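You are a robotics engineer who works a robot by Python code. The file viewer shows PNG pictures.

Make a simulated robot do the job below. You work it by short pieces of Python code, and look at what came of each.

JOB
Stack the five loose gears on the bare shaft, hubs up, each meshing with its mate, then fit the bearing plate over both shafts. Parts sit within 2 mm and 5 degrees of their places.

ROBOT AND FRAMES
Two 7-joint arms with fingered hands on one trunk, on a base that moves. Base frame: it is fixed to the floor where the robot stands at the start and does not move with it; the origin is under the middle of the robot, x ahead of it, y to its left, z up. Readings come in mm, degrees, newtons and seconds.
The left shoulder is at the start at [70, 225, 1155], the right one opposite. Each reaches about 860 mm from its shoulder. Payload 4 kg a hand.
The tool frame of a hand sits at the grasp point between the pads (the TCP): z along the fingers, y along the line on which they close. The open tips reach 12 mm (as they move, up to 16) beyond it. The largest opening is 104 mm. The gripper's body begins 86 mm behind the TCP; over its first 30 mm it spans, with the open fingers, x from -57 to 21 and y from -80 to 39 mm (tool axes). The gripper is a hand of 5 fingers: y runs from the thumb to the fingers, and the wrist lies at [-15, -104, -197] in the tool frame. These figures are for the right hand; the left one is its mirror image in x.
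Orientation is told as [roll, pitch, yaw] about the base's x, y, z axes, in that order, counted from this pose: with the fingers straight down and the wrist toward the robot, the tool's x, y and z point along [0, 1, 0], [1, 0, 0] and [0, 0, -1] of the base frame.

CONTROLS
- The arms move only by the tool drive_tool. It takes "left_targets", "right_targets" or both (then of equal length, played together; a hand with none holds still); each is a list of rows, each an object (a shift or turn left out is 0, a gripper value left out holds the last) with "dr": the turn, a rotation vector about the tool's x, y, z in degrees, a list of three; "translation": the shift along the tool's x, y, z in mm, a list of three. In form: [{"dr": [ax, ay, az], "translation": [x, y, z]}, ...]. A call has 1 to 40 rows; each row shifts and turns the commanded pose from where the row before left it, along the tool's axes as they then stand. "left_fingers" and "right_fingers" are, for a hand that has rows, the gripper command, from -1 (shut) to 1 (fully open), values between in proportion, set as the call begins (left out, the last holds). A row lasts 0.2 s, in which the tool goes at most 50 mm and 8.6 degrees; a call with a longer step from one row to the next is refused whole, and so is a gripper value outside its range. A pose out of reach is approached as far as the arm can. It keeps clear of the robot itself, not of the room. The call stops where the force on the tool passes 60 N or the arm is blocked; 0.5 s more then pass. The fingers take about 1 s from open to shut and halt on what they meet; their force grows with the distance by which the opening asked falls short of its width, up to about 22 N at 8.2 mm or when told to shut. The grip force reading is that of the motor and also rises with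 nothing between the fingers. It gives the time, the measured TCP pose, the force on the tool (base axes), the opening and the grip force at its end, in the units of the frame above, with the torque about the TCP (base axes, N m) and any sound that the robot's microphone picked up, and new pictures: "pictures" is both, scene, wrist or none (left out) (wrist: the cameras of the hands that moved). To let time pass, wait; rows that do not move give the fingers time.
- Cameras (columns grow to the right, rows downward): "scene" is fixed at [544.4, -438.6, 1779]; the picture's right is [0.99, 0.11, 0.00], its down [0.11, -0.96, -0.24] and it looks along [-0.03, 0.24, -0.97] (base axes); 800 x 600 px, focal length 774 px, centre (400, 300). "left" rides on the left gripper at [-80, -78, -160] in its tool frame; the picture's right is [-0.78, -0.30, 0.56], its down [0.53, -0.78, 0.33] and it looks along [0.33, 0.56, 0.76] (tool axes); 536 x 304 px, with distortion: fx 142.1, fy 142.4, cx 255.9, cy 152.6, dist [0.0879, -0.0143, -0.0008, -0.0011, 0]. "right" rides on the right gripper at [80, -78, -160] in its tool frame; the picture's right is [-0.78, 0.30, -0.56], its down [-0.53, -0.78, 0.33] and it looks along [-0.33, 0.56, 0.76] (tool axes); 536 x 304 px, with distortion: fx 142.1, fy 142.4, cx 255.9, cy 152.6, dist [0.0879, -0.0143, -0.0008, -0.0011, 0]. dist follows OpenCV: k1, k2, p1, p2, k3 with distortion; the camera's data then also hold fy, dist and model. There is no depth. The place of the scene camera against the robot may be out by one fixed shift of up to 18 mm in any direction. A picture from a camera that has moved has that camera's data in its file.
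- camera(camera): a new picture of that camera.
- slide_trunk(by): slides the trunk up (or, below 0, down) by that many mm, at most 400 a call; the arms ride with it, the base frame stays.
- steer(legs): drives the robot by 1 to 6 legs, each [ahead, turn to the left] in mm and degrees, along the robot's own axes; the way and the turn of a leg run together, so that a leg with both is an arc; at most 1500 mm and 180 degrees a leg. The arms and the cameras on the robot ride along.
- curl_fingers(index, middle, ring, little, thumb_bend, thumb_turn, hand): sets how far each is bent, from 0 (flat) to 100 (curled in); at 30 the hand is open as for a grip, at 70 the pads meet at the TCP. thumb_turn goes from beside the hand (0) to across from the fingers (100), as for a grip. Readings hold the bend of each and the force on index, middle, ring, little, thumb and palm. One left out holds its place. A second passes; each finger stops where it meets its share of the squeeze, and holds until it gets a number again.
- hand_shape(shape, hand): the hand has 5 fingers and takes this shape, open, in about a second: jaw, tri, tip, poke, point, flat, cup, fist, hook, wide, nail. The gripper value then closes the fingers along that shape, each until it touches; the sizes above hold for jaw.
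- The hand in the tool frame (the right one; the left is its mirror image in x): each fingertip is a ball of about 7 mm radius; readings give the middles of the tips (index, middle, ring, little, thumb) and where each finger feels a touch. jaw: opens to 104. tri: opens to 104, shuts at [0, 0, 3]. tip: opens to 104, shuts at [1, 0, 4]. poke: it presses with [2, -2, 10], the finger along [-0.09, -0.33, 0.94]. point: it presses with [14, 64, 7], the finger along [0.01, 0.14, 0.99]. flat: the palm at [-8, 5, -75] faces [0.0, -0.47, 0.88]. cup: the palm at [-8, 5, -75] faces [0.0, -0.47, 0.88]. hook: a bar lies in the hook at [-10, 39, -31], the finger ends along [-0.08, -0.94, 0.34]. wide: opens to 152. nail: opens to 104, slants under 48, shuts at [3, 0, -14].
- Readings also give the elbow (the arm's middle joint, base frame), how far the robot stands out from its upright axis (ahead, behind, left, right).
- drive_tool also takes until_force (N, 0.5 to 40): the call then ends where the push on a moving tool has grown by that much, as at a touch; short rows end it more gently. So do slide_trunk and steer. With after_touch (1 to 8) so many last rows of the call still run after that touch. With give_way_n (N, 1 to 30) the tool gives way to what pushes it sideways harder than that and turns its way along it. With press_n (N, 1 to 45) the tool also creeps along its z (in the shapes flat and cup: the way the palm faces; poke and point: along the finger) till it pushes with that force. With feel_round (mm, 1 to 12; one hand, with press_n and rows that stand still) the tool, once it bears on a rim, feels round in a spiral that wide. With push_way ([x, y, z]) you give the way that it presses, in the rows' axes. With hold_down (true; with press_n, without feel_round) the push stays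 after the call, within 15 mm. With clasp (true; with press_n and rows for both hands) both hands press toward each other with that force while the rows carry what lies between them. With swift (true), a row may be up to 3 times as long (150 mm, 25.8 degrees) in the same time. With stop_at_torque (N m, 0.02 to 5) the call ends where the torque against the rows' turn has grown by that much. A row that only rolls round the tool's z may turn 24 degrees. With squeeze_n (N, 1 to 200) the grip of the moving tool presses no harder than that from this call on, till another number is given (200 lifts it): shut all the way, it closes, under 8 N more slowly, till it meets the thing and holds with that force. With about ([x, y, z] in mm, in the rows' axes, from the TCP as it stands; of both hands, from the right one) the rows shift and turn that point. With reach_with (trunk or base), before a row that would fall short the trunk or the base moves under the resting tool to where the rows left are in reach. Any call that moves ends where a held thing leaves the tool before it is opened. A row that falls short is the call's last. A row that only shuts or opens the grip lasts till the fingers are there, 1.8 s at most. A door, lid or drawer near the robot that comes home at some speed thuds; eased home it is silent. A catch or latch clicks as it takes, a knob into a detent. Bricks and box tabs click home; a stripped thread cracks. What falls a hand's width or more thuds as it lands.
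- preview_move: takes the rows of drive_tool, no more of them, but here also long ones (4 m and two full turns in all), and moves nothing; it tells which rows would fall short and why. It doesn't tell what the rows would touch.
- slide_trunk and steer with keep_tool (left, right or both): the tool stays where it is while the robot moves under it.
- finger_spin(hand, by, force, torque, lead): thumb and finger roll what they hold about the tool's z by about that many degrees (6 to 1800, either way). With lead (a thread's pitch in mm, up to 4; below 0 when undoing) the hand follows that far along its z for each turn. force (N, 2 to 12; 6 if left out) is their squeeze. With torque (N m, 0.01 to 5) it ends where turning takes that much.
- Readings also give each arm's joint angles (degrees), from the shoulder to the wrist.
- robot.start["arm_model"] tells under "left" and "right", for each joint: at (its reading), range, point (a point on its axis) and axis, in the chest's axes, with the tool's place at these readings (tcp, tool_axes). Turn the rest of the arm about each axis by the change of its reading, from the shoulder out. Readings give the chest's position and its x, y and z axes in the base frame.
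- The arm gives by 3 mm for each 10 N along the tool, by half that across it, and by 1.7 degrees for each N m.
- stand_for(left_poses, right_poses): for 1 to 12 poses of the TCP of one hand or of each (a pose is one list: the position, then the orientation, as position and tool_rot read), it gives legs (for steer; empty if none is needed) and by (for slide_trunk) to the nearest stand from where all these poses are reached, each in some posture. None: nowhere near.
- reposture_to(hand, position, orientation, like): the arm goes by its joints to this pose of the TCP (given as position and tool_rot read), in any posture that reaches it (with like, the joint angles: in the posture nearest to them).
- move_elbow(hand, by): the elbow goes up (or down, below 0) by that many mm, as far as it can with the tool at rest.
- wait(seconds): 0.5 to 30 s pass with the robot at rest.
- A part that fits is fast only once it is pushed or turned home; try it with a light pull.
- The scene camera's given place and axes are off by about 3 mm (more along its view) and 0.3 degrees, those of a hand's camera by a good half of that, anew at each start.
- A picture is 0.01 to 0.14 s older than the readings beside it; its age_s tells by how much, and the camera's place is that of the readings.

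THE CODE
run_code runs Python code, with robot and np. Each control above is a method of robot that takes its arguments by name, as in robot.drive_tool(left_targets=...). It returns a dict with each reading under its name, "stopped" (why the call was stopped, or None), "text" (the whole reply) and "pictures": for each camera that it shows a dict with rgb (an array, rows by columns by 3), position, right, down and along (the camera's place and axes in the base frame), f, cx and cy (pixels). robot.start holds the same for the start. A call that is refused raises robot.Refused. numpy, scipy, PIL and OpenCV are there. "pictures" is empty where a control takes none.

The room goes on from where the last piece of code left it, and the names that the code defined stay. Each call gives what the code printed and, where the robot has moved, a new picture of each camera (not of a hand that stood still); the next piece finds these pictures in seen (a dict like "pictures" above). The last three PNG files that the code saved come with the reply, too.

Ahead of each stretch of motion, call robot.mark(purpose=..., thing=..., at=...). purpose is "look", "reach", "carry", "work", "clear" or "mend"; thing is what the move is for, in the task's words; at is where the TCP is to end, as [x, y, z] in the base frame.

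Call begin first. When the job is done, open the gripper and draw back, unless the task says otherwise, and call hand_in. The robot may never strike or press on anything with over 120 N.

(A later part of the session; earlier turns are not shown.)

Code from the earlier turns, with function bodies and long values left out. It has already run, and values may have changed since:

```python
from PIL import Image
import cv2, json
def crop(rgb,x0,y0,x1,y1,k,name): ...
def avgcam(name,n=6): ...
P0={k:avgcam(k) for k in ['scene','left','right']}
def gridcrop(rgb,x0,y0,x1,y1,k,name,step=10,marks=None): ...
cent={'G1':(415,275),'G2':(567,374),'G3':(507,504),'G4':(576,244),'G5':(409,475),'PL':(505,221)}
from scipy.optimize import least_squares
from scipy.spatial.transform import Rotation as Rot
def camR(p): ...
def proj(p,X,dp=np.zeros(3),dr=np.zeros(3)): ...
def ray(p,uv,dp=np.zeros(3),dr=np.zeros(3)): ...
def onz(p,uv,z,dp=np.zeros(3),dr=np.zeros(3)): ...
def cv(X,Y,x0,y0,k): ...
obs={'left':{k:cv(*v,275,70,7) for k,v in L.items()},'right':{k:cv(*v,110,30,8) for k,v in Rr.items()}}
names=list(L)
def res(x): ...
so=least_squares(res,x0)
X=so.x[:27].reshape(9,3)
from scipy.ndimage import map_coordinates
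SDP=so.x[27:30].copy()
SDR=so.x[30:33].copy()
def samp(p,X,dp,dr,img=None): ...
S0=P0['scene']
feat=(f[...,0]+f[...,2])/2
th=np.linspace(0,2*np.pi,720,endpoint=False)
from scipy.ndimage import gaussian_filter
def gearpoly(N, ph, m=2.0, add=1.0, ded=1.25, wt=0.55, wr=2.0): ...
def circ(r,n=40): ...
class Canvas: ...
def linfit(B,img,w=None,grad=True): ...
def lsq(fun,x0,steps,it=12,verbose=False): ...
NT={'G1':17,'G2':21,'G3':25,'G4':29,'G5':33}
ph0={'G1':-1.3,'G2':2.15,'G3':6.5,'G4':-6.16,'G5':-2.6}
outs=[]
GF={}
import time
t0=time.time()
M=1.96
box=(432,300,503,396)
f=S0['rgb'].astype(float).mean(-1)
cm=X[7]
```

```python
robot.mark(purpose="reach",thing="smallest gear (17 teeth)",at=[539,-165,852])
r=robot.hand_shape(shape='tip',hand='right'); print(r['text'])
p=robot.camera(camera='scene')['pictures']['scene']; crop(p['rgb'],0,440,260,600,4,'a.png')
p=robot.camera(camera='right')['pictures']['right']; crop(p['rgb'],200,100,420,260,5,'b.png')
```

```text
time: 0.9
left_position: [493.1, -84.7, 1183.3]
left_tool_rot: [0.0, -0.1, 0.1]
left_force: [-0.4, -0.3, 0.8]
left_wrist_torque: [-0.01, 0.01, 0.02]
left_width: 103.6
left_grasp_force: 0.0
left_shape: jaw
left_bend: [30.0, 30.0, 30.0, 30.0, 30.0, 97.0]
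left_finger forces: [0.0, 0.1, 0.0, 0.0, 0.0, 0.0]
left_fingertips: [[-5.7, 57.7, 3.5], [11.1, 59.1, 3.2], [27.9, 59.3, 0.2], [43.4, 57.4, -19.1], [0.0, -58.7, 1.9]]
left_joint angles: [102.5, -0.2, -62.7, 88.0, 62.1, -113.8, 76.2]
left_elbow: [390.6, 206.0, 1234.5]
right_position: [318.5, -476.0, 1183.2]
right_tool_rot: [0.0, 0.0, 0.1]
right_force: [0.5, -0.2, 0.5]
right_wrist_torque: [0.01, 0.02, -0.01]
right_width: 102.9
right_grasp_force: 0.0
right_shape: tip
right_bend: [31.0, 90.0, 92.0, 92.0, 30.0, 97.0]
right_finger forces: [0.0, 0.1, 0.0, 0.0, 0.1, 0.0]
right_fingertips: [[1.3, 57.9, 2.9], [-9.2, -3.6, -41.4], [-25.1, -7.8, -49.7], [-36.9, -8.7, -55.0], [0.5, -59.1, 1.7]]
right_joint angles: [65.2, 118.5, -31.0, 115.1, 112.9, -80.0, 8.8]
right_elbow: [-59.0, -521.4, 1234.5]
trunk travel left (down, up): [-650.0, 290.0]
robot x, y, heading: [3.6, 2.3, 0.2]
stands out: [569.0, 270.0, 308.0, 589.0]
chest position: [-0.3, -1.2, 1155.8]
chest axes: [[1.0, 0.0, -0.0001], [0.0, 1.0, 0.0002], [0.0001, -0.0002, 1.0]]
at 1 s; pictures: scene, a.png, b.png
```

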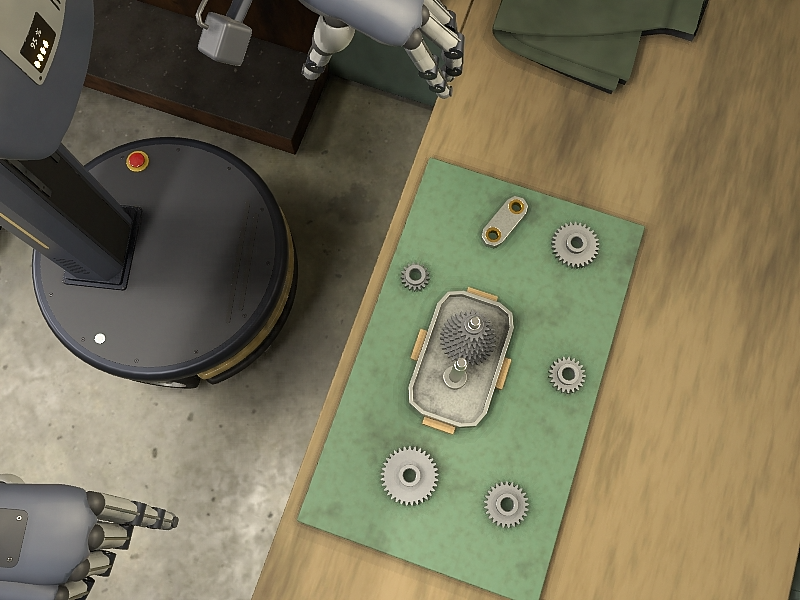

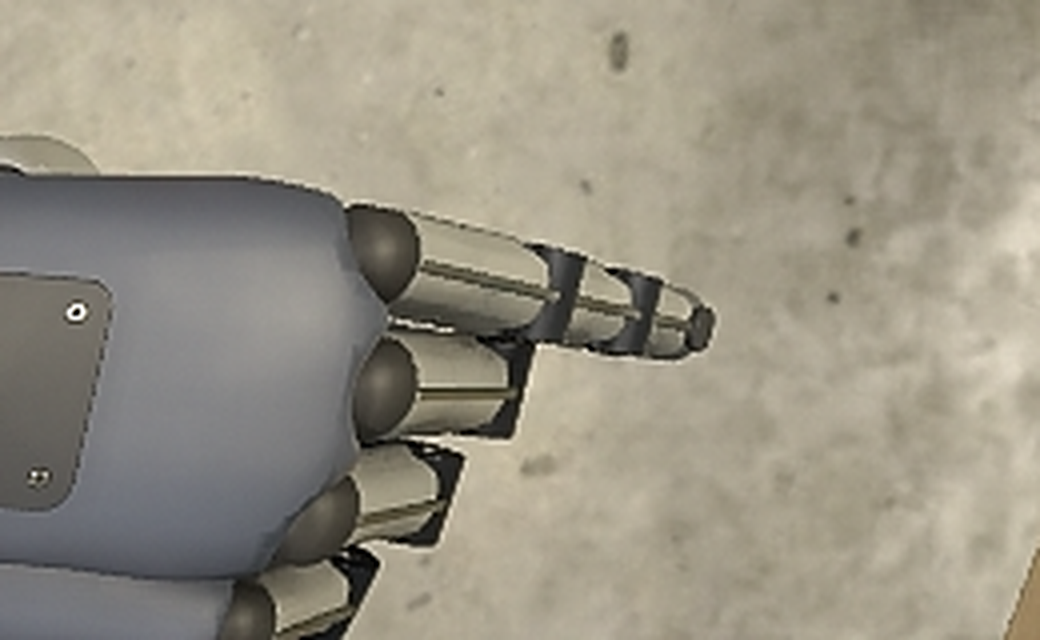

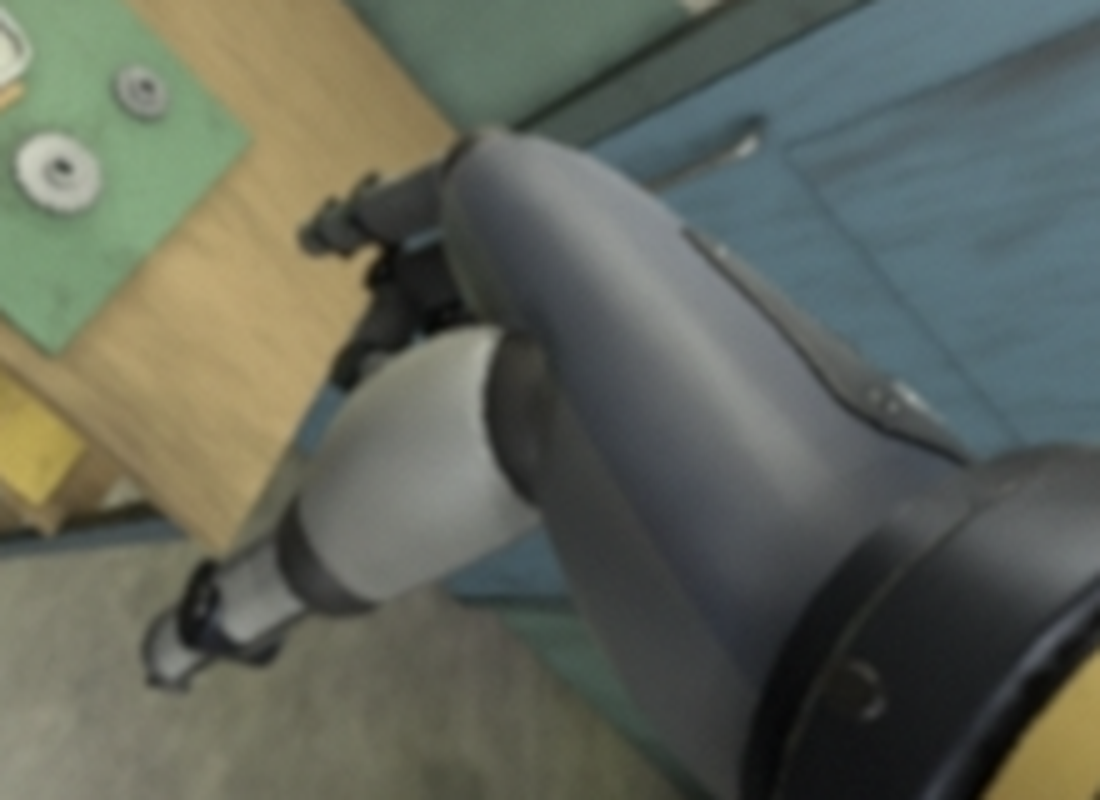

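```python
R0=np.array([[0,1,0],[1,0,0],[0,0,-1.]]).T
def Rof(rpy): return Rot.from_euler('xyz',rpy,degrees=True).as_matrix()@R0
def rpyof(R): return Rot.from_matrix(R@R0.T).as_euler('xyz',degrees=True)
ST=r
def pose(r=None,h='right'):
    r=ST if r is None else r
    return np.array(r[h+'_position'],float),Rof(r[h+'_tool_rot'])
def mkrows(path,p,R):
    rows=[]
    for q,Q in path:
        rows.append({'translation':(R.T@(q-p)).tolist(),'dr':Rot.from_matrix(R.T@Q).as_rotvec(degrees=True).tolist()}); p,R=q,Q
    return rows
def smoothpath(p,R,wps,v=35,w=6,ease=True,n=None):
    # wps: list of (pos, R); corners rounded; returns poses per row
    from scipy.spatial.transform import Slerp
    P=np.array([p]+[np.array(a,float) for a,_ in wps]); Rs=Rot.from_matrix([R]+[b for _,b in wps])
    seg=[max(np.linalg.norm(P[i+1]-P[i])/v,np.degrees((Rs[i].inv()*Rs[i+1]).magnitude())/w,1e-3) for i in range(len(wps))]
    T=np.r_[0,np.cumsum(seg)]
    if n is None: n=int(np.ceil(T[-1]*(1.3 if ease else 1)))
    n=max(n,1); u=np.arange(1,n+1)/n
    if ease: u=0.45*u+0.55*(3*u**2-2*u**3)
    t=np.clip(u*T[-1],0,T[-1]); sl=Slerp(T,Rs)
    return [(np.array([np.interp(a,T,P[:,k]) for k in range(3)]),sl(a).as_matrix()) for a in t]
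def brief(r):
    print('t',r['time'],'stop:',r['stopped'],'pos',r['right_position'],'rot',r['right_tool_rot'],'F',r['right_force'],'T',r['right_wrist_torque'],'w',r['right_width'],'g',r['right_grasp_force'])
    print('  tips',r['right_fingertips'][0],r['right_fingertips'][4],'ff',r['right_finger forces'],'J',r['right_joint angles'])
    known=('time','left_','right_','trunk travel','robot x','stands out','chest')
    for l in r['text'].split('\n'):
        if not l.startswith(known) or 'touch' in l or 'mean' in l: print('  >',l)
def go(wps,v=35,w=6,ease=True,n=None,hold=0,start=None,**kw):
    global ST
    p,R=pose() if start is None else start
    rows=mkrows(smoothpath(p,R,wps,v,w,ease,n),p,R)+[{'translation':[0,0,0]}]*hold
    ST=robot.drive_tool(right_targets=rows,**kw); brief(ST); return ST
TILT=22
p,R=pose()
seq=[([539,-165,930],-28),([539,-165,848],-28),([560,-230,990],-13),([602,-287,980],-13),([602,-287,858],-13),([602,-287,980],-13),([738,-270,900],-19),([738,-270,848],-19),([738,-270,980],-19),([675,-431,848],-11),([739,-101,980],-9),([739,-101,848],-9),([558,-411,980],-16),([558,-411,848],-16)]
rows=mkrows([(np.array(a,float),Rof([TILT,0,y])) for a,y in seq],p,R)
print(robot.preview_move(right_targets=rows)['text'])
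for uv in [(345,132),(440,125),(283,200),(112,715)]:
    print(onz(S0,cv(*uv,390,270,6),855,SDP,SDR))
```

```text
every row is in reach
right fingertips at the last pose, as now bent (base frame): [[615.0, -426.0, 845.0], [548.0, -434.0, 883.0], [539.0, -450.0, 885.0], [534.0, -461.0, 885.0], [502.0, -395.0, 846.0]]
[ 581.91 -180.94  855.  ]
[ 601.48 -177.26  855.  ]
[ 570.48 -196.93  855.  ]
[ 546.61 -307.59  855.  ]
at 1 s; pictures: scene
```

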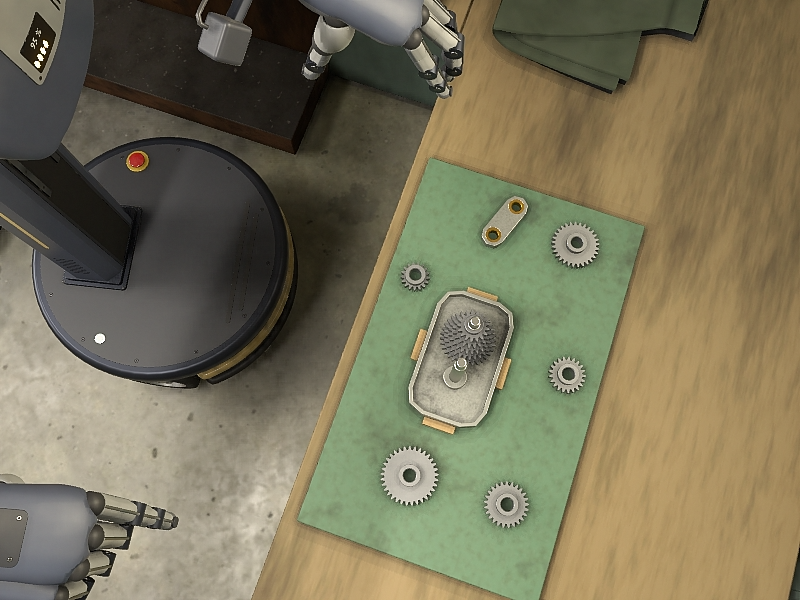

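```python
robot.mark(purpose="reach",thing="smallest gear (17 teeth)",at=[538,-165,850])
r=go([([515,-200,960],Rof([TILT,0,-28]))],v=42,right_fingers=-0.03)
V1=avgcam('right',4); V1['st']=ST
Image.fromarray(V1['rgb']).resize((1608,912),Image.BICUBIC).save('a.png')
print({k:v for k,v in V1.items() if k not in('rgb','st')})
```

```text
t 4.0 stop: None pos [517.0, -200.8, 960.0] rot [21.9, -0.1, -28.0] F [-0.2, 1.2, 0.7] T [-0.02, -0.01, 0.01] w 49.4 g 0.1
  tips [-1.0, 31.8, 3.8] [-0.3, -32.9, 2.8] ff [0.0, 0.0, 0.0, 0.1, 0.0, 0.0] J [45.6, 50.7, -41.1, 128.8, 37.5, -92.9, 89.0]
  > right joints allow a turn about the tool's z of: [80.0, -250.0]
{'position': array([ 454. , -150.1, 1136.9]), 'right': array([-0.17, -0.96,  0.23]), 'down': array([-0.86,  0.03, -0.51]), 'along': array([ 0.48, -0.29, -0.83]), 'f': 142.1, 'cx': 255.9, 'cy': 152.6, 'fy': 142.4, 'dist': array([ 0.09, -0.01, -0.  , -0.  ,  0.  ]), 'model': 'radial', 'age_s': 0.041}
at 4 s; pictures: scene, right, a.png
```

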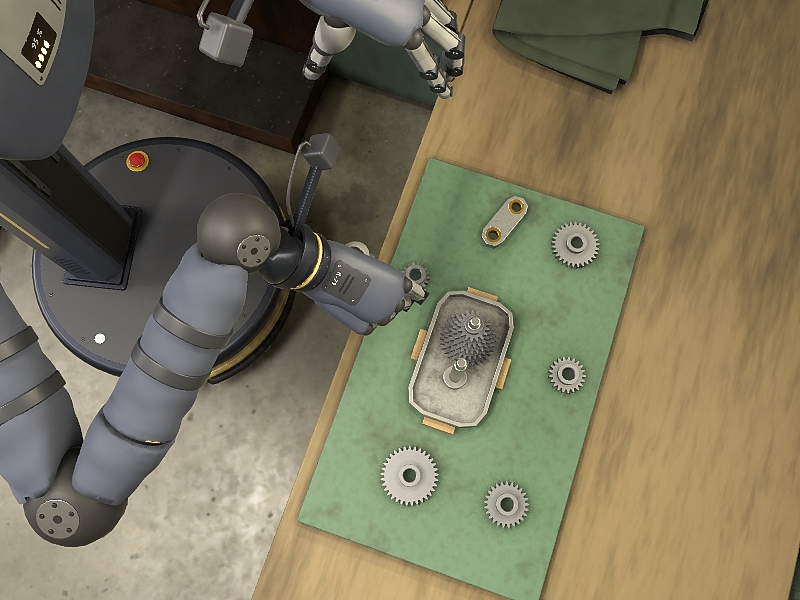

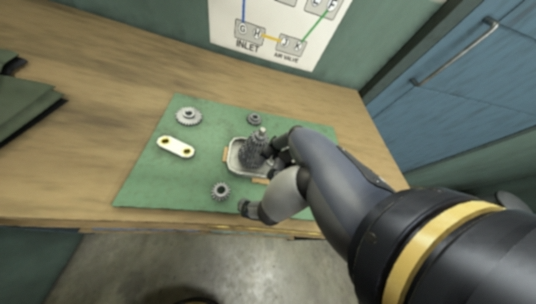

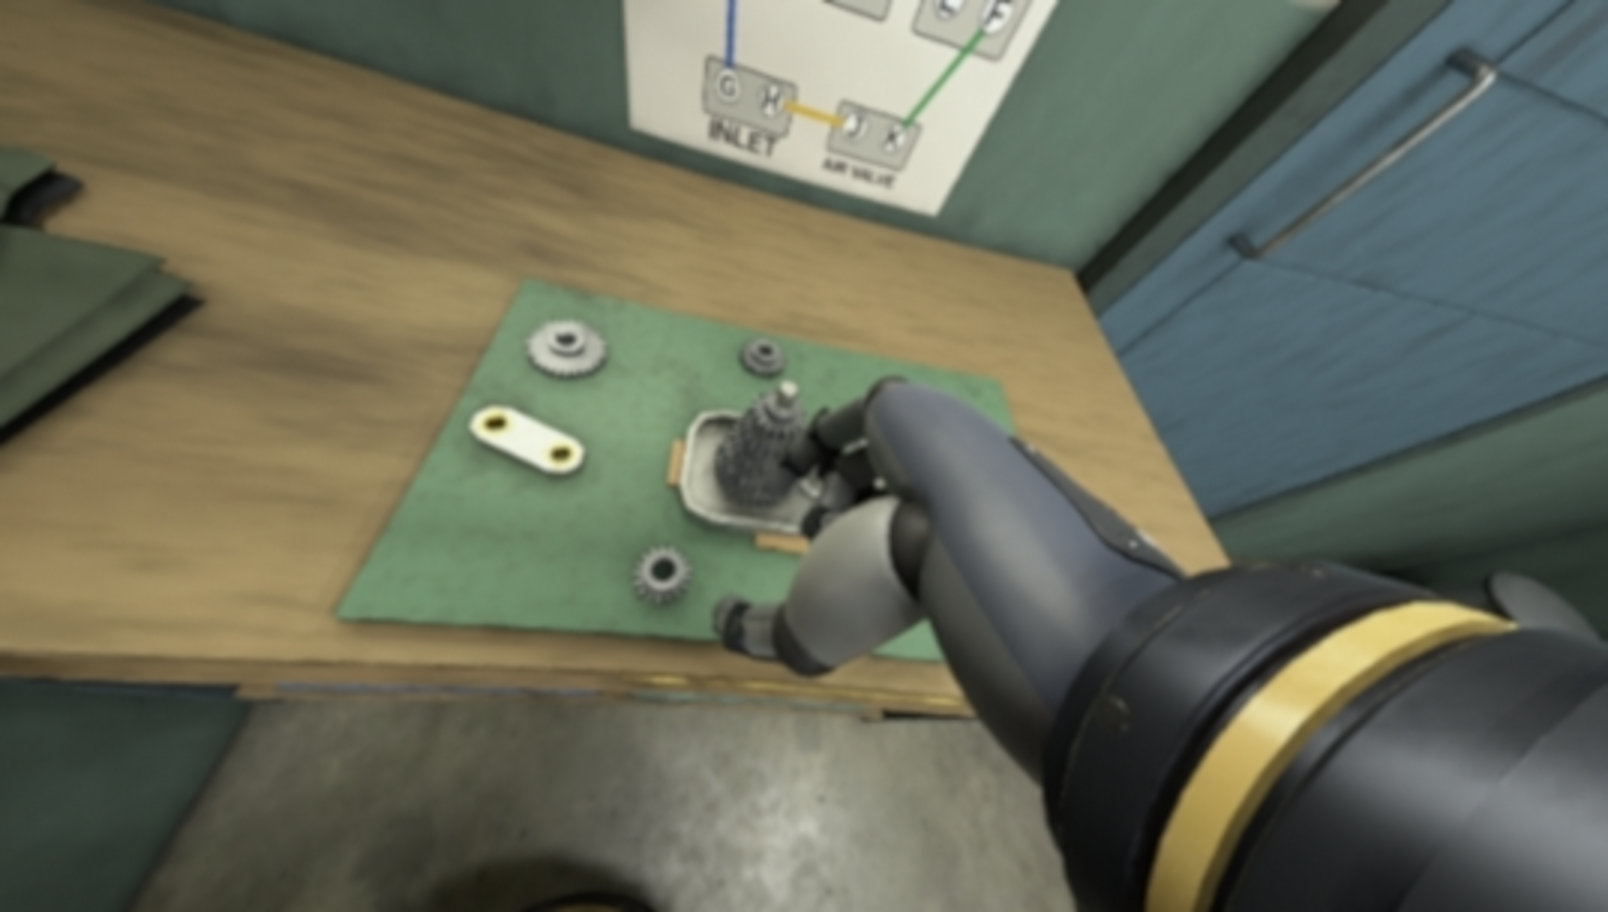

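```python
pts=proj(V1,X,so.x[39:42],so.x[42:45]); print(pts)
gridcrop(V1['rgb'],150,100,290,210,9,'a.png',marks=pts)
```

```text
[[221.67 189.05]
 [255.45 115.87]
 [312.31 133.55]
 [188.94 112.08]
 [322.81 171.03]
 [165.24 140.11]
 [186.98 150.24]
 [263.62 128.24]
 [289.21 133.08]]
at 4 s; pictures: a.png
```

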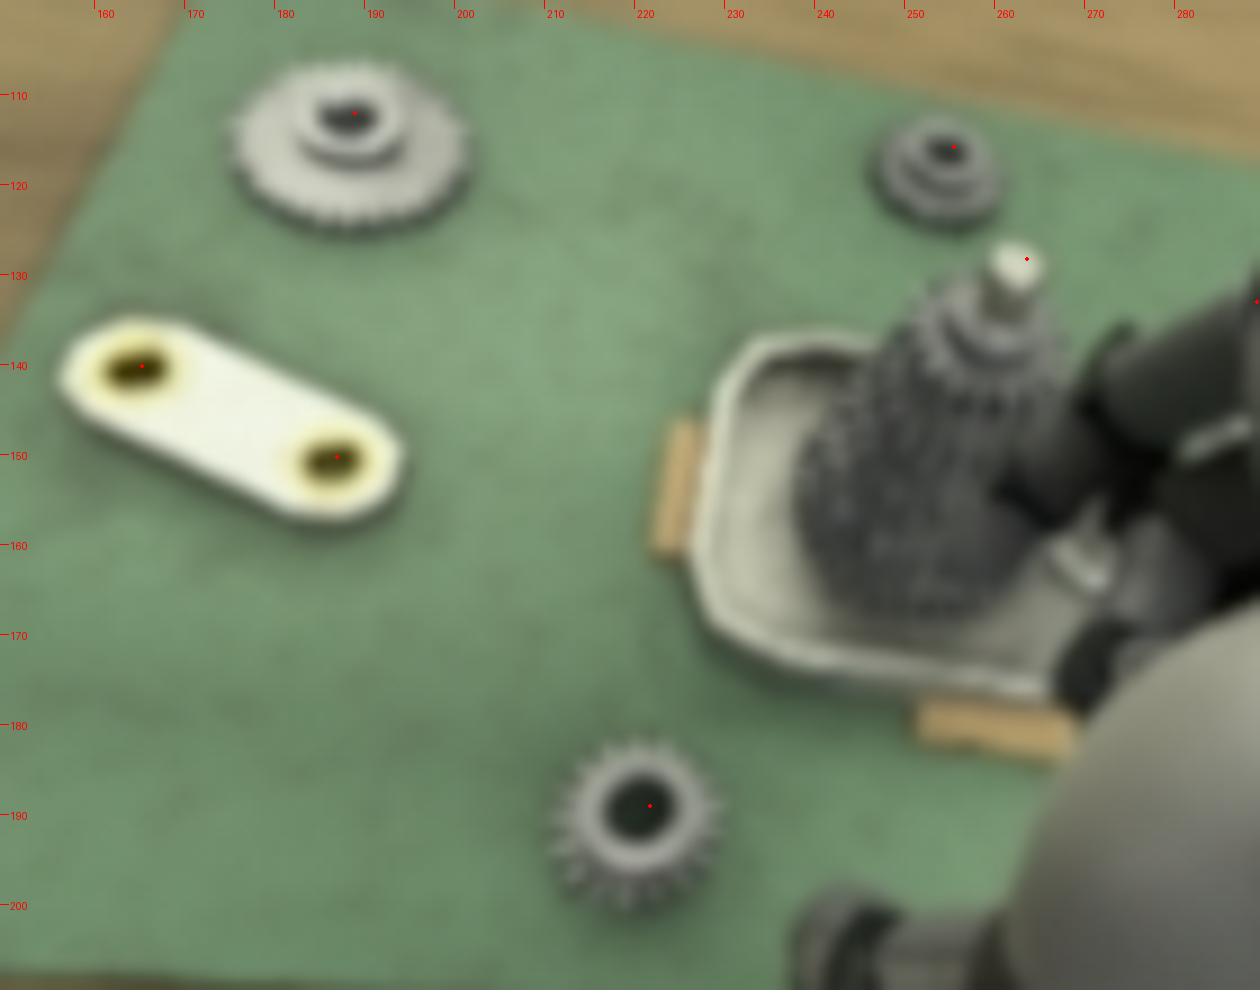

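```python
P0['right']['st']=robot.start
views=[dict(cam='scene',p=P0['scene'],o=obs['scene'],s=0.15),dict(cam='left',p=P0['left'],o=obs['left'],s=0.3),dict(cam='right',p=P0['right'],o=obs['right'],s=0.3)]
views.append(dict(cam='right',p=V1,s=0.25,o={k:cv(*v,150,100,9) for k,v in {'G1':(639,809),'G2':(947,151),'G4':(348,118),'PA':(137,370),'PB':(332,461),'SM':(1016,264)}.items()}))
CI={'scene':0,'left':1,'right':2}
extra=[]   # (function of dict of points -> residual list)
def campar(cam,p,c=None):
    c=CAL if c is None else c
    k=c[CI[cam]]
    return (k[:3] if cam=='scene' else camR(p).T@k[:3]),k[3:]
def bundle(verbose=True):
    global CAL,PT,bx
    nv=len(views); n=len(names)
    def res(x):
        Xp=dict(zip(names,x[:3*n].reshape(n,3))); c=x[3*n:3*n+18].reshape(3,6); vv=x[3*n+18:].reshape(nv,6); r=[]
        for j,v in enumerate(views):
            dp,dr=campar(v['cam'],v['p'],c); ks=list(v['o'])
            uv=proj(v['p'],np.array([Xp[k] for k in ks]),dp+vv[j,:3],dr+vv[j,3:])
            r+=list(((uv-np.array([v['o'][k] for k in ks]))/v['s']).ravel())
            r+=list(vv[j,:3]/0.3)+list(vv[j,3:]/0.06)
        for i in range(3): r+=list(c[i,:3]/(10 if i==0 else 1.8))+list(c[i,3:]/0.3)
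        g=np.array([Xp['G%d'%i][2] for i in range(1,6)]); r+=list((g-g.mean())/0.2); r+=[(Xp['PA'][2]-Xp['PB'][2])/.2,(Xp['SM'][2]-Xp['SB'][2])/.2]
        r+=[(np.linalg.norm(Xp['PA']-Xp['PB'])-np.linalg.norm(Xp['SM']-Xp['SB']))/0.2]
        for e in extra: r+=list(e(Xp))
        return np.array(r)
    x0=np.r_[np.array([PT[k] for k in names]).ravel(),CAL.ravel(),np.zeros(6*nv)]
    bx=least_squares(res,x0); sd=np.sqrt(np.diag(np.linalg.inv(bx.jac.T@bx.jac)))
    PT=dict(zip(names,bx.x[:3*n].reshape(n,3))); CAL=bx.x[3*n:3*n+18].reshape(3,6)
    if verbose:
        for i,k in enumerate(names): print(k,PT[k],'+-',sd[3*i:3*i+3])
        print(CAL,'cost',bx.cost,'d',np.linalg.norm(PT['SM']-PT['SB']),'ang',np.degrees(np.arctan2(*(PT['SM']-PT['SB'])[[1,0]])))
        for v in views:
            dp,dr=campar(v['cam'],v['p']); print(v['cam'],{k:(proj(v['p'],PT[k],dp,dr)[0]-v['o'][k]).round(1).tolist() for k in v['o']})
PT=dict(zip(names,X)); CAL=np.zeros((3,6))
bundle()
```

```text
G1 [ 539.68 -161.71  854.  ] +- [1.42 1.44 2.83]
G2 [ 739.26 -266.59  854.02] +- [1.75 1.34 2.83]
G3 [ 676.59 -428.99  854.01] +- [1.6  1.64 2.83]
G4 [740.26 -96.55 854.01] +- [1.87 1.52 2.83]
G5 [ 559.09 -408.63  854.02] +- [1.41 1.61 2.83]
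PA [660.71 -54.13 848.22] +- [1.72 1.63 3.03]
PB [634.14 -95.86 848.21] +- [1.62 1.53 3.03]
SM [ 613.14 -236.41  950.12] +- [1.41 1.25 2.27]
SB [ 602.36 -284.68  950.1 ] +- [1.39 1.28 2.28]
[[ 6.19  2.4  13.78 -0.2  -0.08 -0.11]
 [ 1.74  0.65  1.85  0.31  0.04  0.01]
 [ 0.21 -1.07 -1.99 -0.13 -0.02  0.  ]] cost 7.166749891008809 d 49.45596237903655 ang 77.40476773793561
scene {'G1': [0.1, -0.1], 'G2': [0.0, -0.1], 'G3': [-0.0, -0.1], 'G4': [0.1, -0.1], 'G5': [0.0, -0.1], 'PA': [0.0, -0.1], 'PB': [0.1, -0.1], 'SM': [0.1, -0.1], 'SB': [0.0, -0.1]}
left {'G1': [-0.0, -0.0], 'G2': [0.0, 0.2], 'G3': [-0.3, 0.0], 'G4': [0.0, -0.1], 'G5': [-0.1, 0.1], 'PA': [0.2, -0.0], 'PB': [0.2, 0.1], 'SM': [-0.1, 0.2], 'SB': [0.2, -0.0]}
right {'G1': [-0.1, -0.0], 'G2': [0.3, 0.1], 'G3': [0.2, -0.1], 'G4': [-0.1, 0.1], 'G5': [0.1, 0.1], 'PA': [-0.0, 0.0], 'PB': [0.1, 0.1], 'SM': [-0.2, 0.0], 'SB': [-0.1, -0.1]}
right {'G1': [0.1, -0.0], 'G2': [-0.0, 0.0], 'G4': [0.1, -0.0], 'PA': [-0.1, -0.1], 'PB': [-0.1, -0.1], 'SM': [0.0, -0.0]}
at 4 s; pictures: none, as the robot has not moved
```

```python
def pinch(r=None):
    r=ST if r is None else r
    t=np.array(r['right_fingertips']); return (t[0]+t[4])/2
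def tipsw(r=None):
    r=ST if r is None else r
    p,R=pose(r); t=np.array(r['right_fingertips']); return p+t@R.T
def xh(yaw): return np.array([-np.sin(np.radians(yaw)),np.cos(np.radians(yaw)),0])
def yh(yaw): return np.array([np.cos(np.radians(yaw)),np.sin(np.radians(yaw)),0])
yaw=-28; Rg=Rof([TILT,-1,yaw])
c=np.r_[PT['G1'][:2],868]-2.3*xh(yaw)
tgt=c-Rg@pinch(); print(tgt)
p,R=pose()
r=go([((p+tgt)/2+np.array([5,9,3]),Rg),(tgt,Rg)],v=26)
print(tipsw())
V2=avgcam('right',4); V2['st']=ST
pts=proj(V2,np.array([PT[k] for k in names]),*campar('right',V2))
gridcrop(V2['rgb'],120,60,330,230,6,'a.png',marks=pts)
```

```text
[ 538.74 -164.53  871.31]
t 5.7 stop: None pos [538.1, -164.0, 869.3] rot [22.1, -0.6, -28.0] F [-0.4, -0.5, -0.9] T [0.02, 0.01, -0.01] w 49.4 g 0.1
  tips [-1.0, 31.8, 3.8] [-0.3, -32.9, 2.8] ff [0.0, 0.0, 0.0, 0.1, 0.0, 0.0] J [38.9, 43.8, -49.8, 120.7, 22.7, -83.9, 91.5]
  > right joints allow a turn about the tool's z of: [90.0, -60.0]
[[ 566.45 -178.5   865.74]
 [ 521.49 -184.76  909.15]
 [ 510.49 -199.65  911.4 ]
 [ 504.46 -209.9   912.51]
 [ 509.44 -147.88  866.25]]
at 6 s; pictures: scene, right, a.png
```

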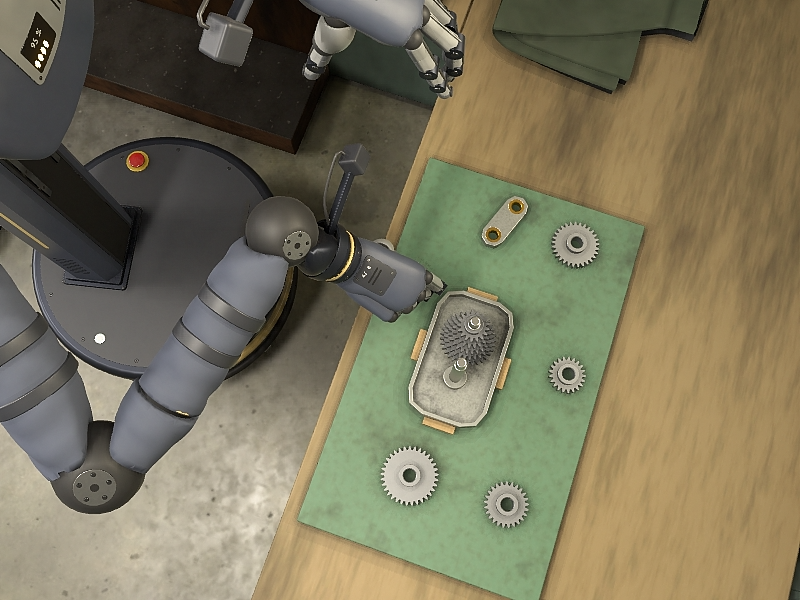

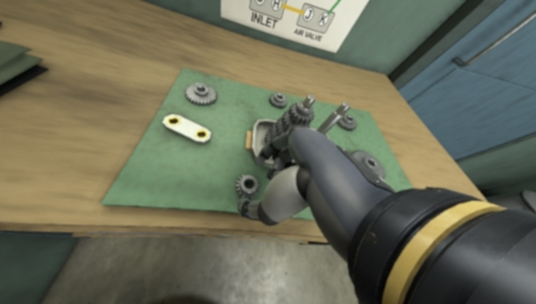

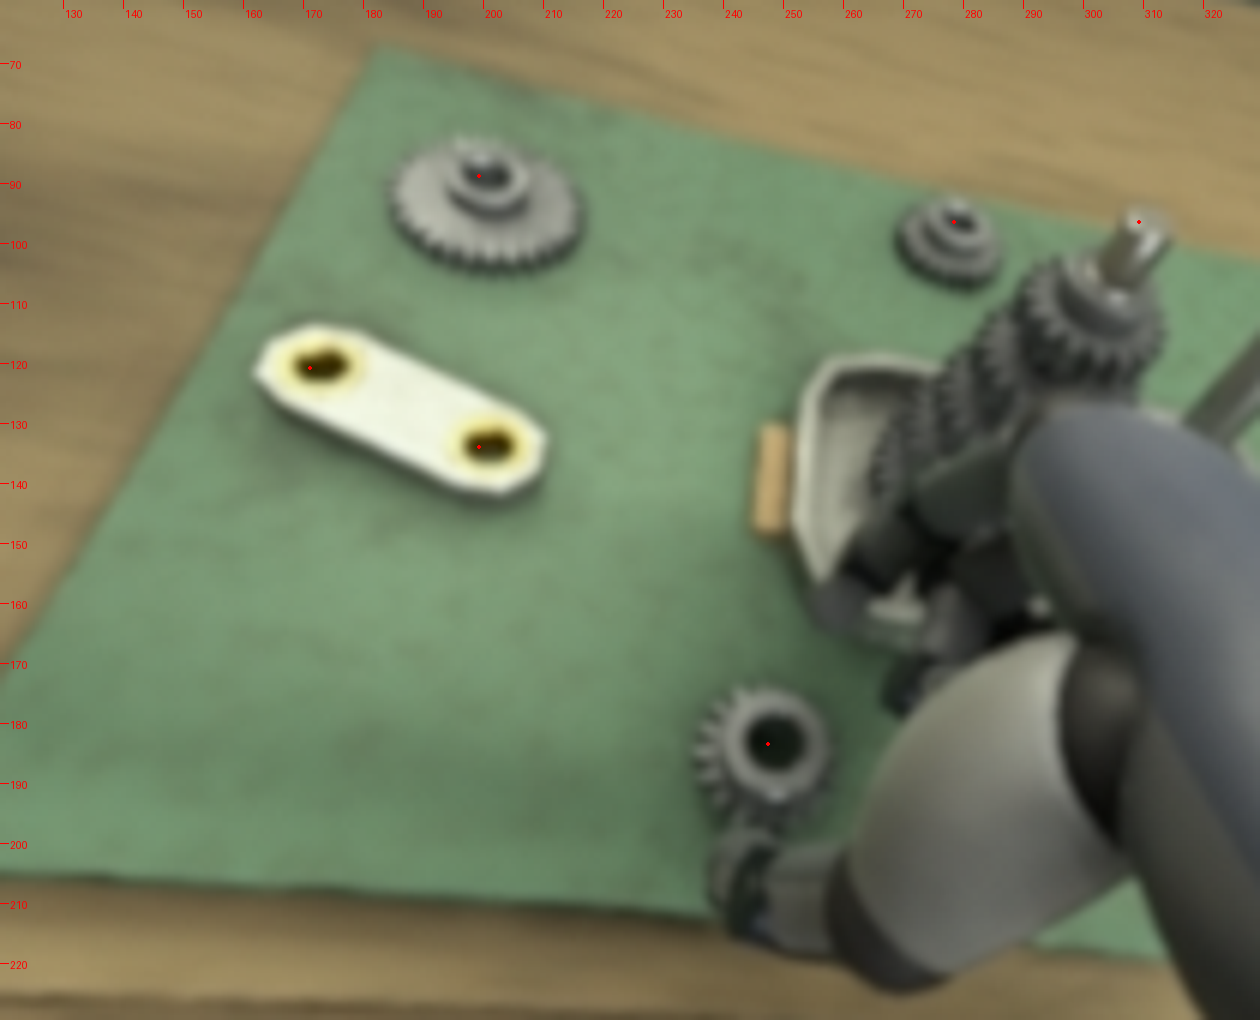

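```python
r=robot.camera(camera='right'); print(r['text'])
for V in [P0['right'],V1,V2]:
    p,R=pose(V['st']); print(R.T@(V['position']-p),Rot.from_matrix(camR(V)@R).as_rotvec(degrees=True),V['st']['chest position'],V['st']['chest axes'],V['st']['robot x, y, heading'])
gridcrop(V2['rgb'],260,85,400,185,9,'a.png',marks=pts)
Lp=avgcam('left',3)
a=P0['left']['rgb'].mean(-1).astype(np.float32)[40:140,370:480]; b=Lp['rgb'].mean(-1).astype(np.float32)[40:140,370:480]
print(Lp['position'],Lp['along'],P0['left']['along'])
Image.fromarray(Lp['rgb']).resize((1608,912),Image.BICUBIC).save('b.png')
```

```text
taken
[  79.73  -76.26 -158.8 ] [  38.63  -38.42 -143.8 ] [-0.2, -1.2, 1155.8] [[1.0, 0.0, -0.0001], [0.0, 1.0, 0.0002], [0.0001, -0.0002, 1.0]] [3.6, 2.3, 0.2]
[  80.13  -79.12 -158.6 ] [  38.71  -38.54 -143.54] [0.1, 0.4, 1154.3] [[1.0, 0.0, -0.0002], [0.0, 1.0, 0.0001], [0.0002, -0.0001, 1.0]] [3.6, 2.3, 0.2]
[  78.66  -76.63 -161.37] [  38.55  -38.63 -143.77] [0.1, -0.3, 1155.6] [[1.0, 0.0, -0.0002], [0.0, 1.0, 0.0001], [0.0002, -0.0001, 1.0]] [3.6, 2.3, 0.2]
[ 416.2 -162.5 1345.2] [ 0.56  0.33 -0.76] [ 0.56  0.33 -0.76]
at 6 s; pictures: a.png, b.png
```

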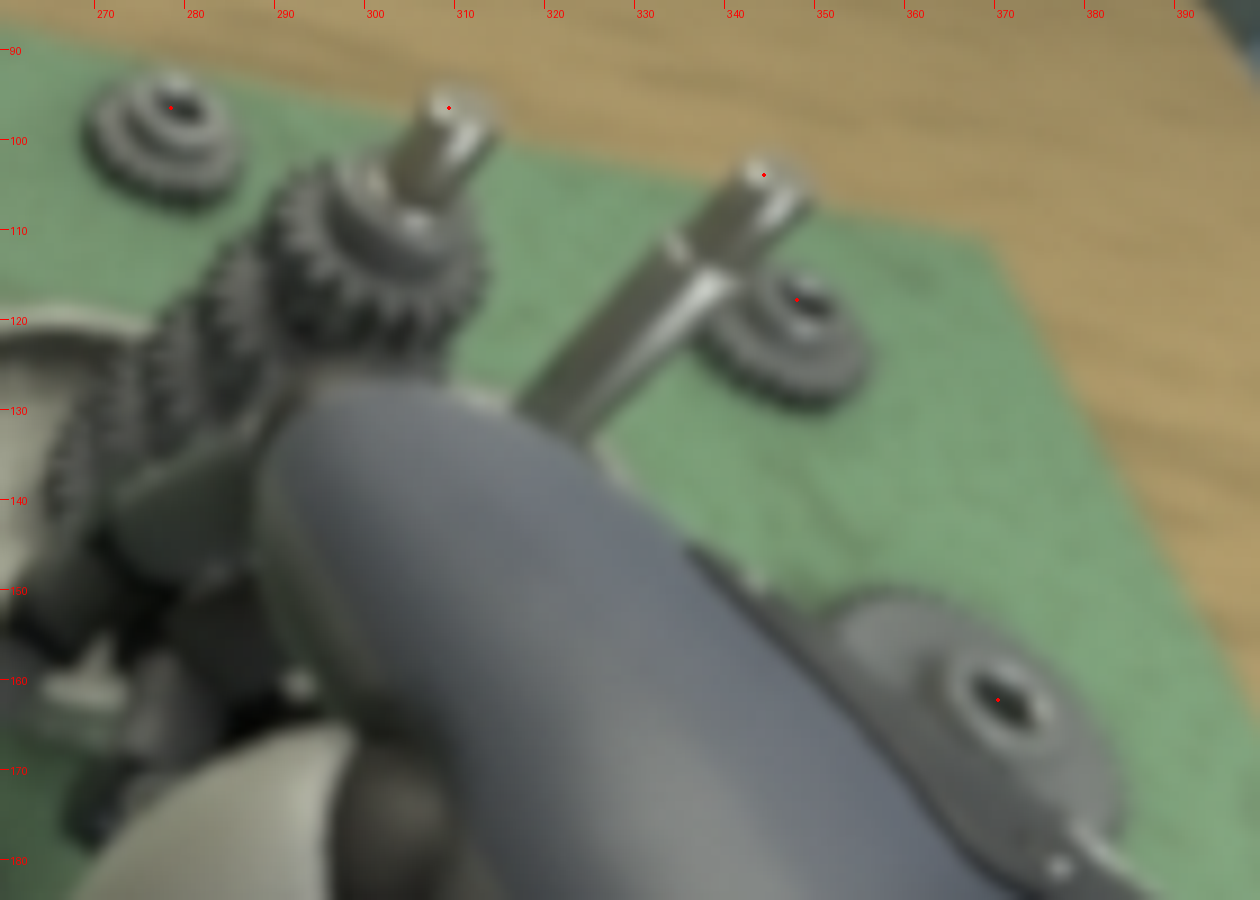

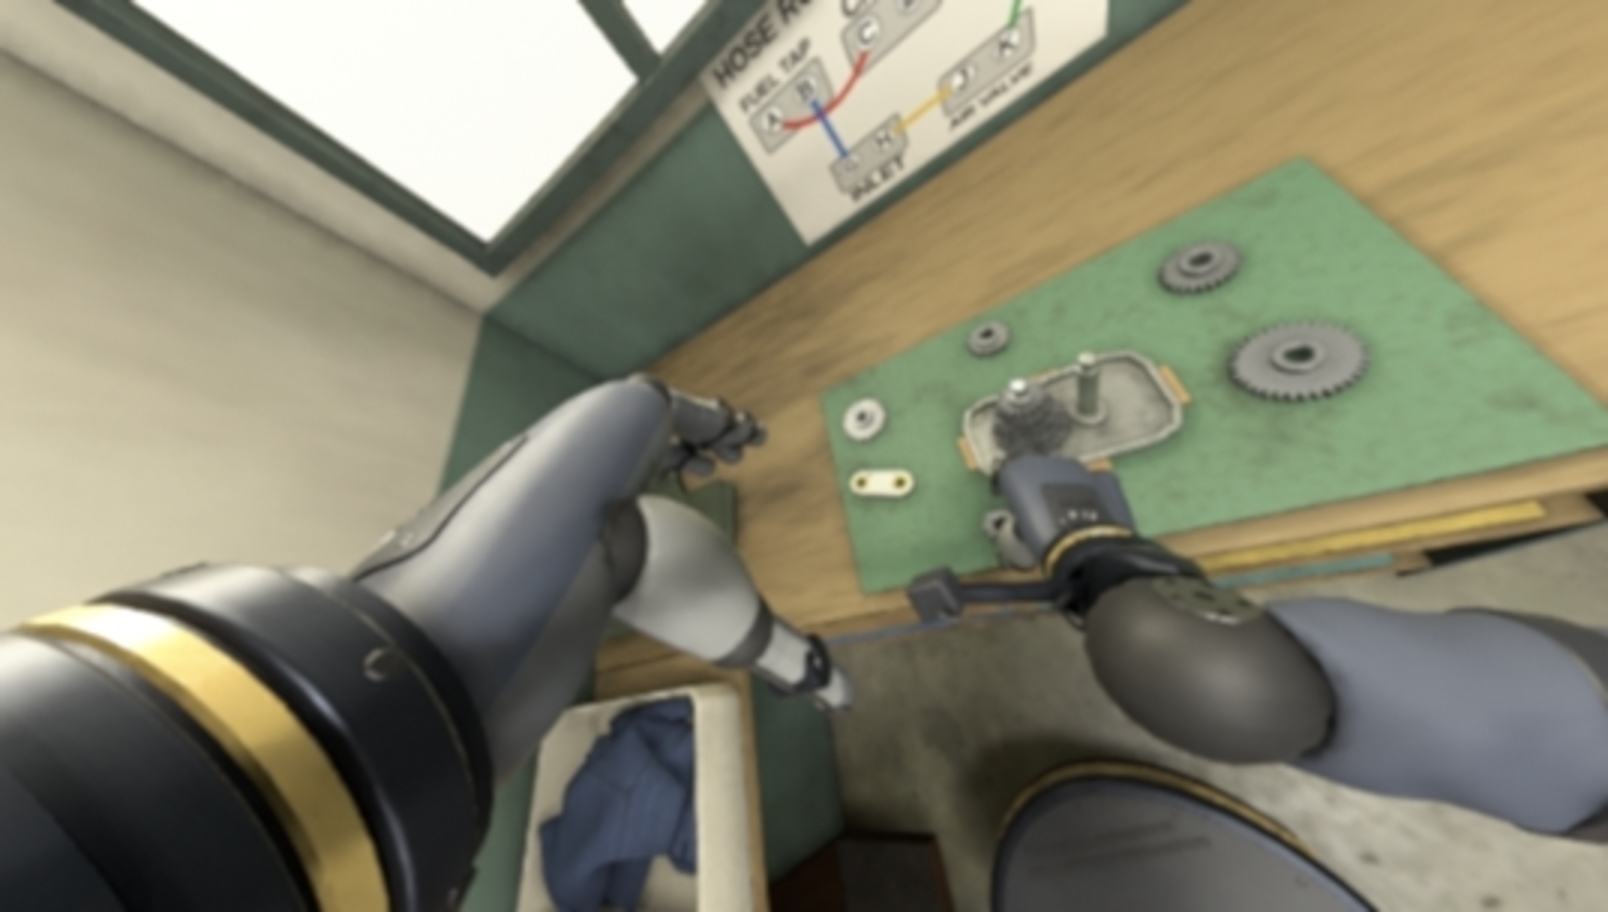

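```python
o={k:cv(*v,120,60,6) for k,v in {'G1':(776,742),'G4':(486,175),'PA':(321,366),'PB':(489,446)}.items()}
o.update({k:cv(*v,260,85,9) for k,v in {'G2':(180,106),'G3':(808,297),'G5':(1003,702),'SM':(457,106),'SB':(772,175)}.items()})
views.append(dict(cam='right',p=V2,s=0.25,o=o))
CAMT=np.array([80,-78,-160.])
RCT=Rot.from_matrix([camR(V)@pose(V['st'])[1] for V in [P0['right'],V1,V2]]).mean().as_matrix()   # tool -> camera
def bundle(verbose=True):
    global CAL,PT,bx
    nv=len(views); n=len(names)
    def res(x):
        Xp=dict(zip(names,x[:3*n].reshape(n,3))); c=x[3*n:3*n+18].reshape(3,6); vv=x[3*n+18:].reshape(nv,6); r=[]
        for j,v in enumerate(views):
            dp,dr=campar(v['cam'],v['p'],c); ks=list(v['o'])
            uv=proj(v['p'],np.array([Xp[k] for k in ks]),dp+vv[j,:3],dr+vv[j,3:])
            r+=list(((uv-np.array([v['o'][k] for k in ks]))/v['s']).ravel())
            sc_=0.01 if v['cam']=='scene' else 1
            r+=list(vv[j,:3]/0.9/sc_)+list(vv[j,3:]/0.15/sc_)
            if v['cam']=='right':
                pm,Rm=pose(v['p']['st']); pt,Rt=toolpose(v['p'],vv[j])
                r+=list((pt-pm)/0.9)+list(Rot.from_matrix(Rt@Rm.T).as_rotvec(degrees=True)/0.15)
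        for i in range(3): r+=list(c[i,:3]/(10 if i==0 else 1.8))+list(c[i,3:]/0.3)
        g=np.array([Xp['G%d'%i][2] for i in range(1,6)]); r+=list((g-g.mean())/0.2); r+=[(Xp['PA'][2]-Xp['PB'][2])/.2,(Xp['SM'][2]-Xp['SB'][2])/.2]
        r+=[(np.linalg.norm(Xp['PA']-Xp['PB'])-np.linalg.norm(Xp['SM']-Xp['SB']))/0.2]
        for e in extra: r+=list(e(Xp))
        return np.array(r)
    x0=np.r_[np.array([PT[k] for k in names]).ravel(),CAL.ravel(),np.array([v.get('vv',np.zeros(6)) for v in views]).ravel()]
    bx=least_squares(res,x0); sd=np.sqrt(np.diag(np.linalg.inv(bx.jac.T@bx.jac)))
    PT=dict(zip(names,bx.x[:3*n].reshape(n,3))); CAL=bx.x[3*n:3*n+18].reshape(3,6)
    for v,k in zip(views,bx.x[3*n+18:].reshape(nv,6)): v['vv']=k
    if verbose:
        for i,k in enumerate(names): print(k,PT[k],'+-',sd[3*i:3*i+3])
        print(CAL,'cost',bx.cost,'d',np.linalg.norm(PT['SM']-PT['SB']),'ang',np.degrees(np.arctan2(*(PT['SM']-PT['SB'])[[1,0]])))
        for v in views[-3:]:
            dp,dr=campar(v['cam'],v['p']); print(v['cam'],v['vv'],{k:(proj(v['p'],PT[k],dp+v['vv'][:3],dr+v['vv'][3:])[0]-v['o'][k]).round(1).tolist() for k in v['o']})
def toolpose(p,vv):
    Rc=Rot.from_rotvec(np.radians(vv[3:])).as_matrix()@camR(p); Rt=Rc.T@RCT
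    return p['position']+vv[:3]-Rt@CAMT,Rt
bundle()
pt,Rt=toolpose(V2,views[-1]['vv']); print(pt,rpyof(Rt))
c=pt+Rt@pinch(); d=PT['G1']-c; print('gear from pinch: x',d@xh(-28),'y',d@yh(-28),'z',d[2])
```

```text
G1 [ 539.07 -162.73  852.5 ] +- [1.46 1.4  2.28]
G2 [ 739.04 -268.1   852.49] +- [1.68 1.41 2.29]
G3 [ 676.15 -430.86  852.58] +- [1.59 1.64 2.29]
G4 [740.13 -97.73 852.48] +- [1.78 1.49 2.29]
G5 [ 558.32 -410.26  852.41] +- [1.47 1.59 2.28]
PA [660.45 -55.22 846.84] +- [1.68 1.53 2.35]
PB [633.77 -97.   846.84] +- [1.61 1.46 2.36]
SM [ 613.02 -237.45  948.75] +- [1.42 1.31 1.93]
SB [ 602.12 -285.79  948.69] +- [1.41 1.34 1.93]
[[ 8.13  2.62 15.4  -0.11  0.08 -0.21]
 [ 1.67  0.67  1.7   0.25 -0.07 -0.02]
 [ 0.41 -0.61 -1.72  0.04 -0.04  0.02]] cost 15.466312573049132 d 49.55577187785713 ang 77.30162988936891
right [-0.83  0.19  0.77 -0.03 -0.04  0.01] {'G1': [-0.1, -0.0], 'G2': [0.3, 0.1], 'G3': [0.2, -0.1], 'G4': [-0.1, 0.0], 'G5': [0.0, 0.1], 'PA': [0.0, -0.1], 'PB': [0.1, 0.0], 'SM': [-0.1, -0.0], 'SB': [-0.1, -0.1]}
right [ 0.31 -0.52  0.32  0.01 -0.03 -0.06] {'G1': [0.1, 0.1], 'G2': [-0.0, -0.0], 'G4': [0.1, -0.0], 'PA': [0.0, -0.0], 'PB': [-0.0, -0.0], 'SM': [-0.2, 0.0]}
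right [-0.2   1.07 -0.01  0.05  0.09  0.05] {'G1': [-0.1, -0.1], 'G4': [0.1, 0.0], 'PA': [-0.1, 0.0], 'PB': [-0.2, -0.1], 'G2': [0.0, -0.0], 'G3': [-0.3, 0.2], 'G5': [0.2, -0.3], 'SM': [0.2, 0.2], 'SB': [0.1, -0.0]}
[ 538.37 -164.71  870.  ] [ 22.22  -0.56 -27.97]
gear from pinch: x 1.4275507833423606 y 0.21331115085717547 z -14.192589414004374
at 6 s; pictures: none, as the robot has not moved
```

```python
Rcur=Rof([22.1,-0.7,-28])
def rel(ds,R=None,drs=None,**kw):
    # ds: base-frame steps per row; drs: base-frame rotation vectors per row (deg)
    global ST,Rcur
    R=Rcur if R is None else R; rows=[]
    for i,d in enumerate(ds):
        w=np.zeros(3) if drs is None else np.array(drs[i],float)
        rows.append({'translation':(R.T@np.array(d,float)).tolist(),'dr':(R.T@w).tolist()})
        R=Rot.from_rotvec(w,degrees=True).as_matrix()@R
    ST=robot.drive_tool(right_targets=rows,**kw)
    if not ST['stopped']: Rcur=R
    brief(ST); return ST
Z=np.array([0,0,1.])
lat=-0.9*xh(-28)+0.2*yh(-28)
r=rel([lat/2-4*Z,lat/2-5*Z,-5*Z,-4*Z,-2*Z]+[-1*Z]*14,until_force=2.5)
print(r['text']); print(tipsw())
```

```text
t 9.4 stop: stopped in row 16 (right hand): the force on the tool changed by as much as was asked; the commanded pose now lies on the row's line, as far along as the tool got pos [538.1, -166.8, 844.9] rot [22.2, -1.0, -28.2] F [-0.5, 1.0, 2.5] T [-0.04, -0.1, 0.05] w 48.8 g 0.1
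  tips [0.5, 31.4, 4.0] [0.1, -34.0, 3.8] ff [2.4, 0.0, 0.0, 0.0, 0.1, 0.0] J [35.7, 43.8, -50.8, 119.0, 19.0, -80.0, 92.2]
  > right_touch: [[-5.2, 32.6, 11.4], -, -, -, -]
  > right joints allow a turn about the tool's z of: [90.0, -60.0]
  > stopped in row 16 (right hand): the force on the tool changed by as much as was asked; the commanded pose now lies on the row's line, as far along as the tool got
time: 9.4
left_position: [492.8, -84.6, 1183.2]
left_tool_rot: [0.0, -0.1, 0.1]
left_force: [0.2, 0.5, -0.3]
left_wrist_torque: [0.01, -0.02, -0.02]
left_width: 103.6
left_grasp_force: 0.0
left_shape: jaw
left_bend: [30.0, 30.0, 30.0, 30.0, 30.0, 97.0]
left_finger forces: [0.1, 0.1, 0.0, 0.1, 0.0, 0.1]
left_fingertips: [[-5.7, 57.7, 3.5], [11.1, 59.1, 3.2], [27.9, 59.3, 0.2], [43.4, 57.4, -19.1], [0.0, -58.7, 1.9]]
left_joint angles: [102.5, -0.2, -62.7, 88.0, 62.1, -113.8, 76.2]
left_elbow: [390.6, 206.0, 1234.5]
right_position: [538.1, -166.8, 844.9]
right_tool_rot: [22.2, -1.0, -28.2]
right_force: [-0.5, 1.0, 2.5]
right_wrist_torque: [-0.04, -0.1, 0.05]
right_width: 48.8
right_grasp_force: 0.1
right_shape: tip
right_bend: [51.0, 93.0, 95.0, 96.0, 50.0, 100.0]
right_finger forces: [2.4, 0.0, 0.0, 0.0, 0.1, 0.0]
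right_fingertips: [[0.5, 31.4, 4.0], [-9.2, -4.5, -46.8], [-25.3, -7.2, -55.8], [-35.9, -7.7, -61.3], [0.1, -34.0, 3.8]]
right_touch: [[-5.2, 32.6, 11.4], -, -, -, -]
right_joint angles: [35.7, 43.8, -50.8, 119.0, 19.0, -80.0, 92.2]
right_elbow: [222.5, -442.1, 957.2]
right joints allow a turn about the tool's z of: [90.0, -60.0]
trunk travel left (down, up): [-650.0, 290.0]
robot x, y, heading: [3.6, 2.3, 0.2]
stands out: [583.0, 270.0, 308.0, 519.0]
chest position: [-1.2, -0.1, 1154.9]
chest axes: [[1.0, 0.0, 0.0004], [0.0, 1.0, 0.0], [-0.0004, 0.0, 1.0]]
stopped in row 16 (right hand): the force on the tool changed by as much as was asked; the commanded pose now lies on the row's line, as far along as the tool got
[[ 566.76 -179.92  841.93]
 [ 521.14 -187.44  884.67]
 [ 510.08 -202.28  886.87]
 [ 504.   -212.51  887.95]
 [ 508.92 -149.42  840.83]]
at 9 s; pictures: scene, right
```

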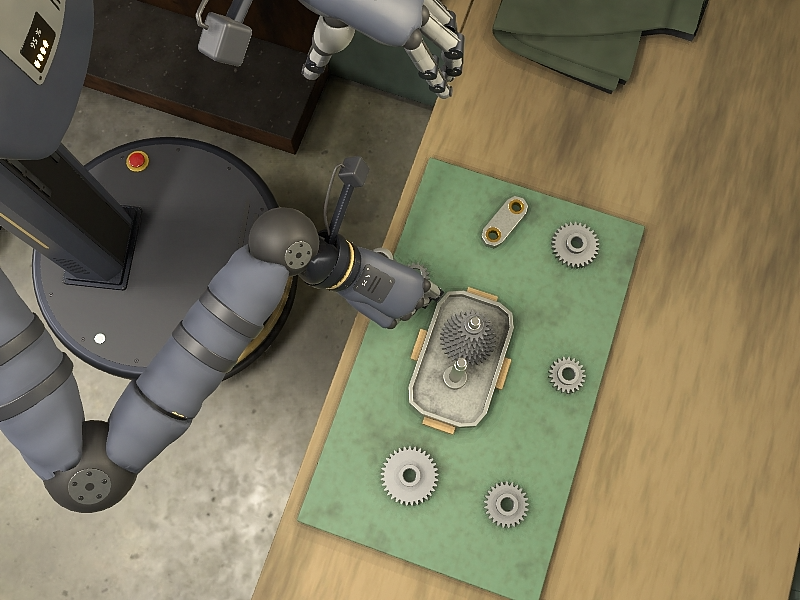

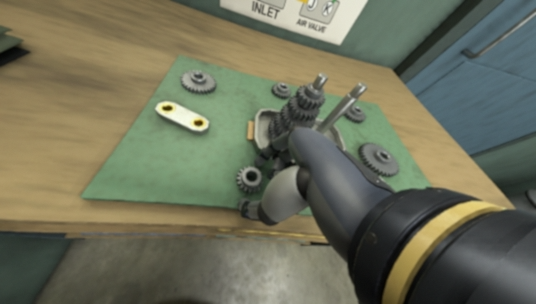

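```python
V3=avgcam('right',4); V3['st']=ST
pts=proj(V3,np.array([PT[k] for k in names]),*campar('right',V3))
gridcrop(V3['rgb'],150,60,290,140,9,'a.png',marks=pts)
gridcrop(V3['rgb'],290,65,410,185,9,'b.png',marks=pts)
gridcrop(V3['rgb'],215,140,295,225,12,'c.png',marks=list(pts)+list(proj(V3,tipsw(),*campar('right',V3))))
```

```text
at 9 s; pictures: a.png, b.png, c.png
```

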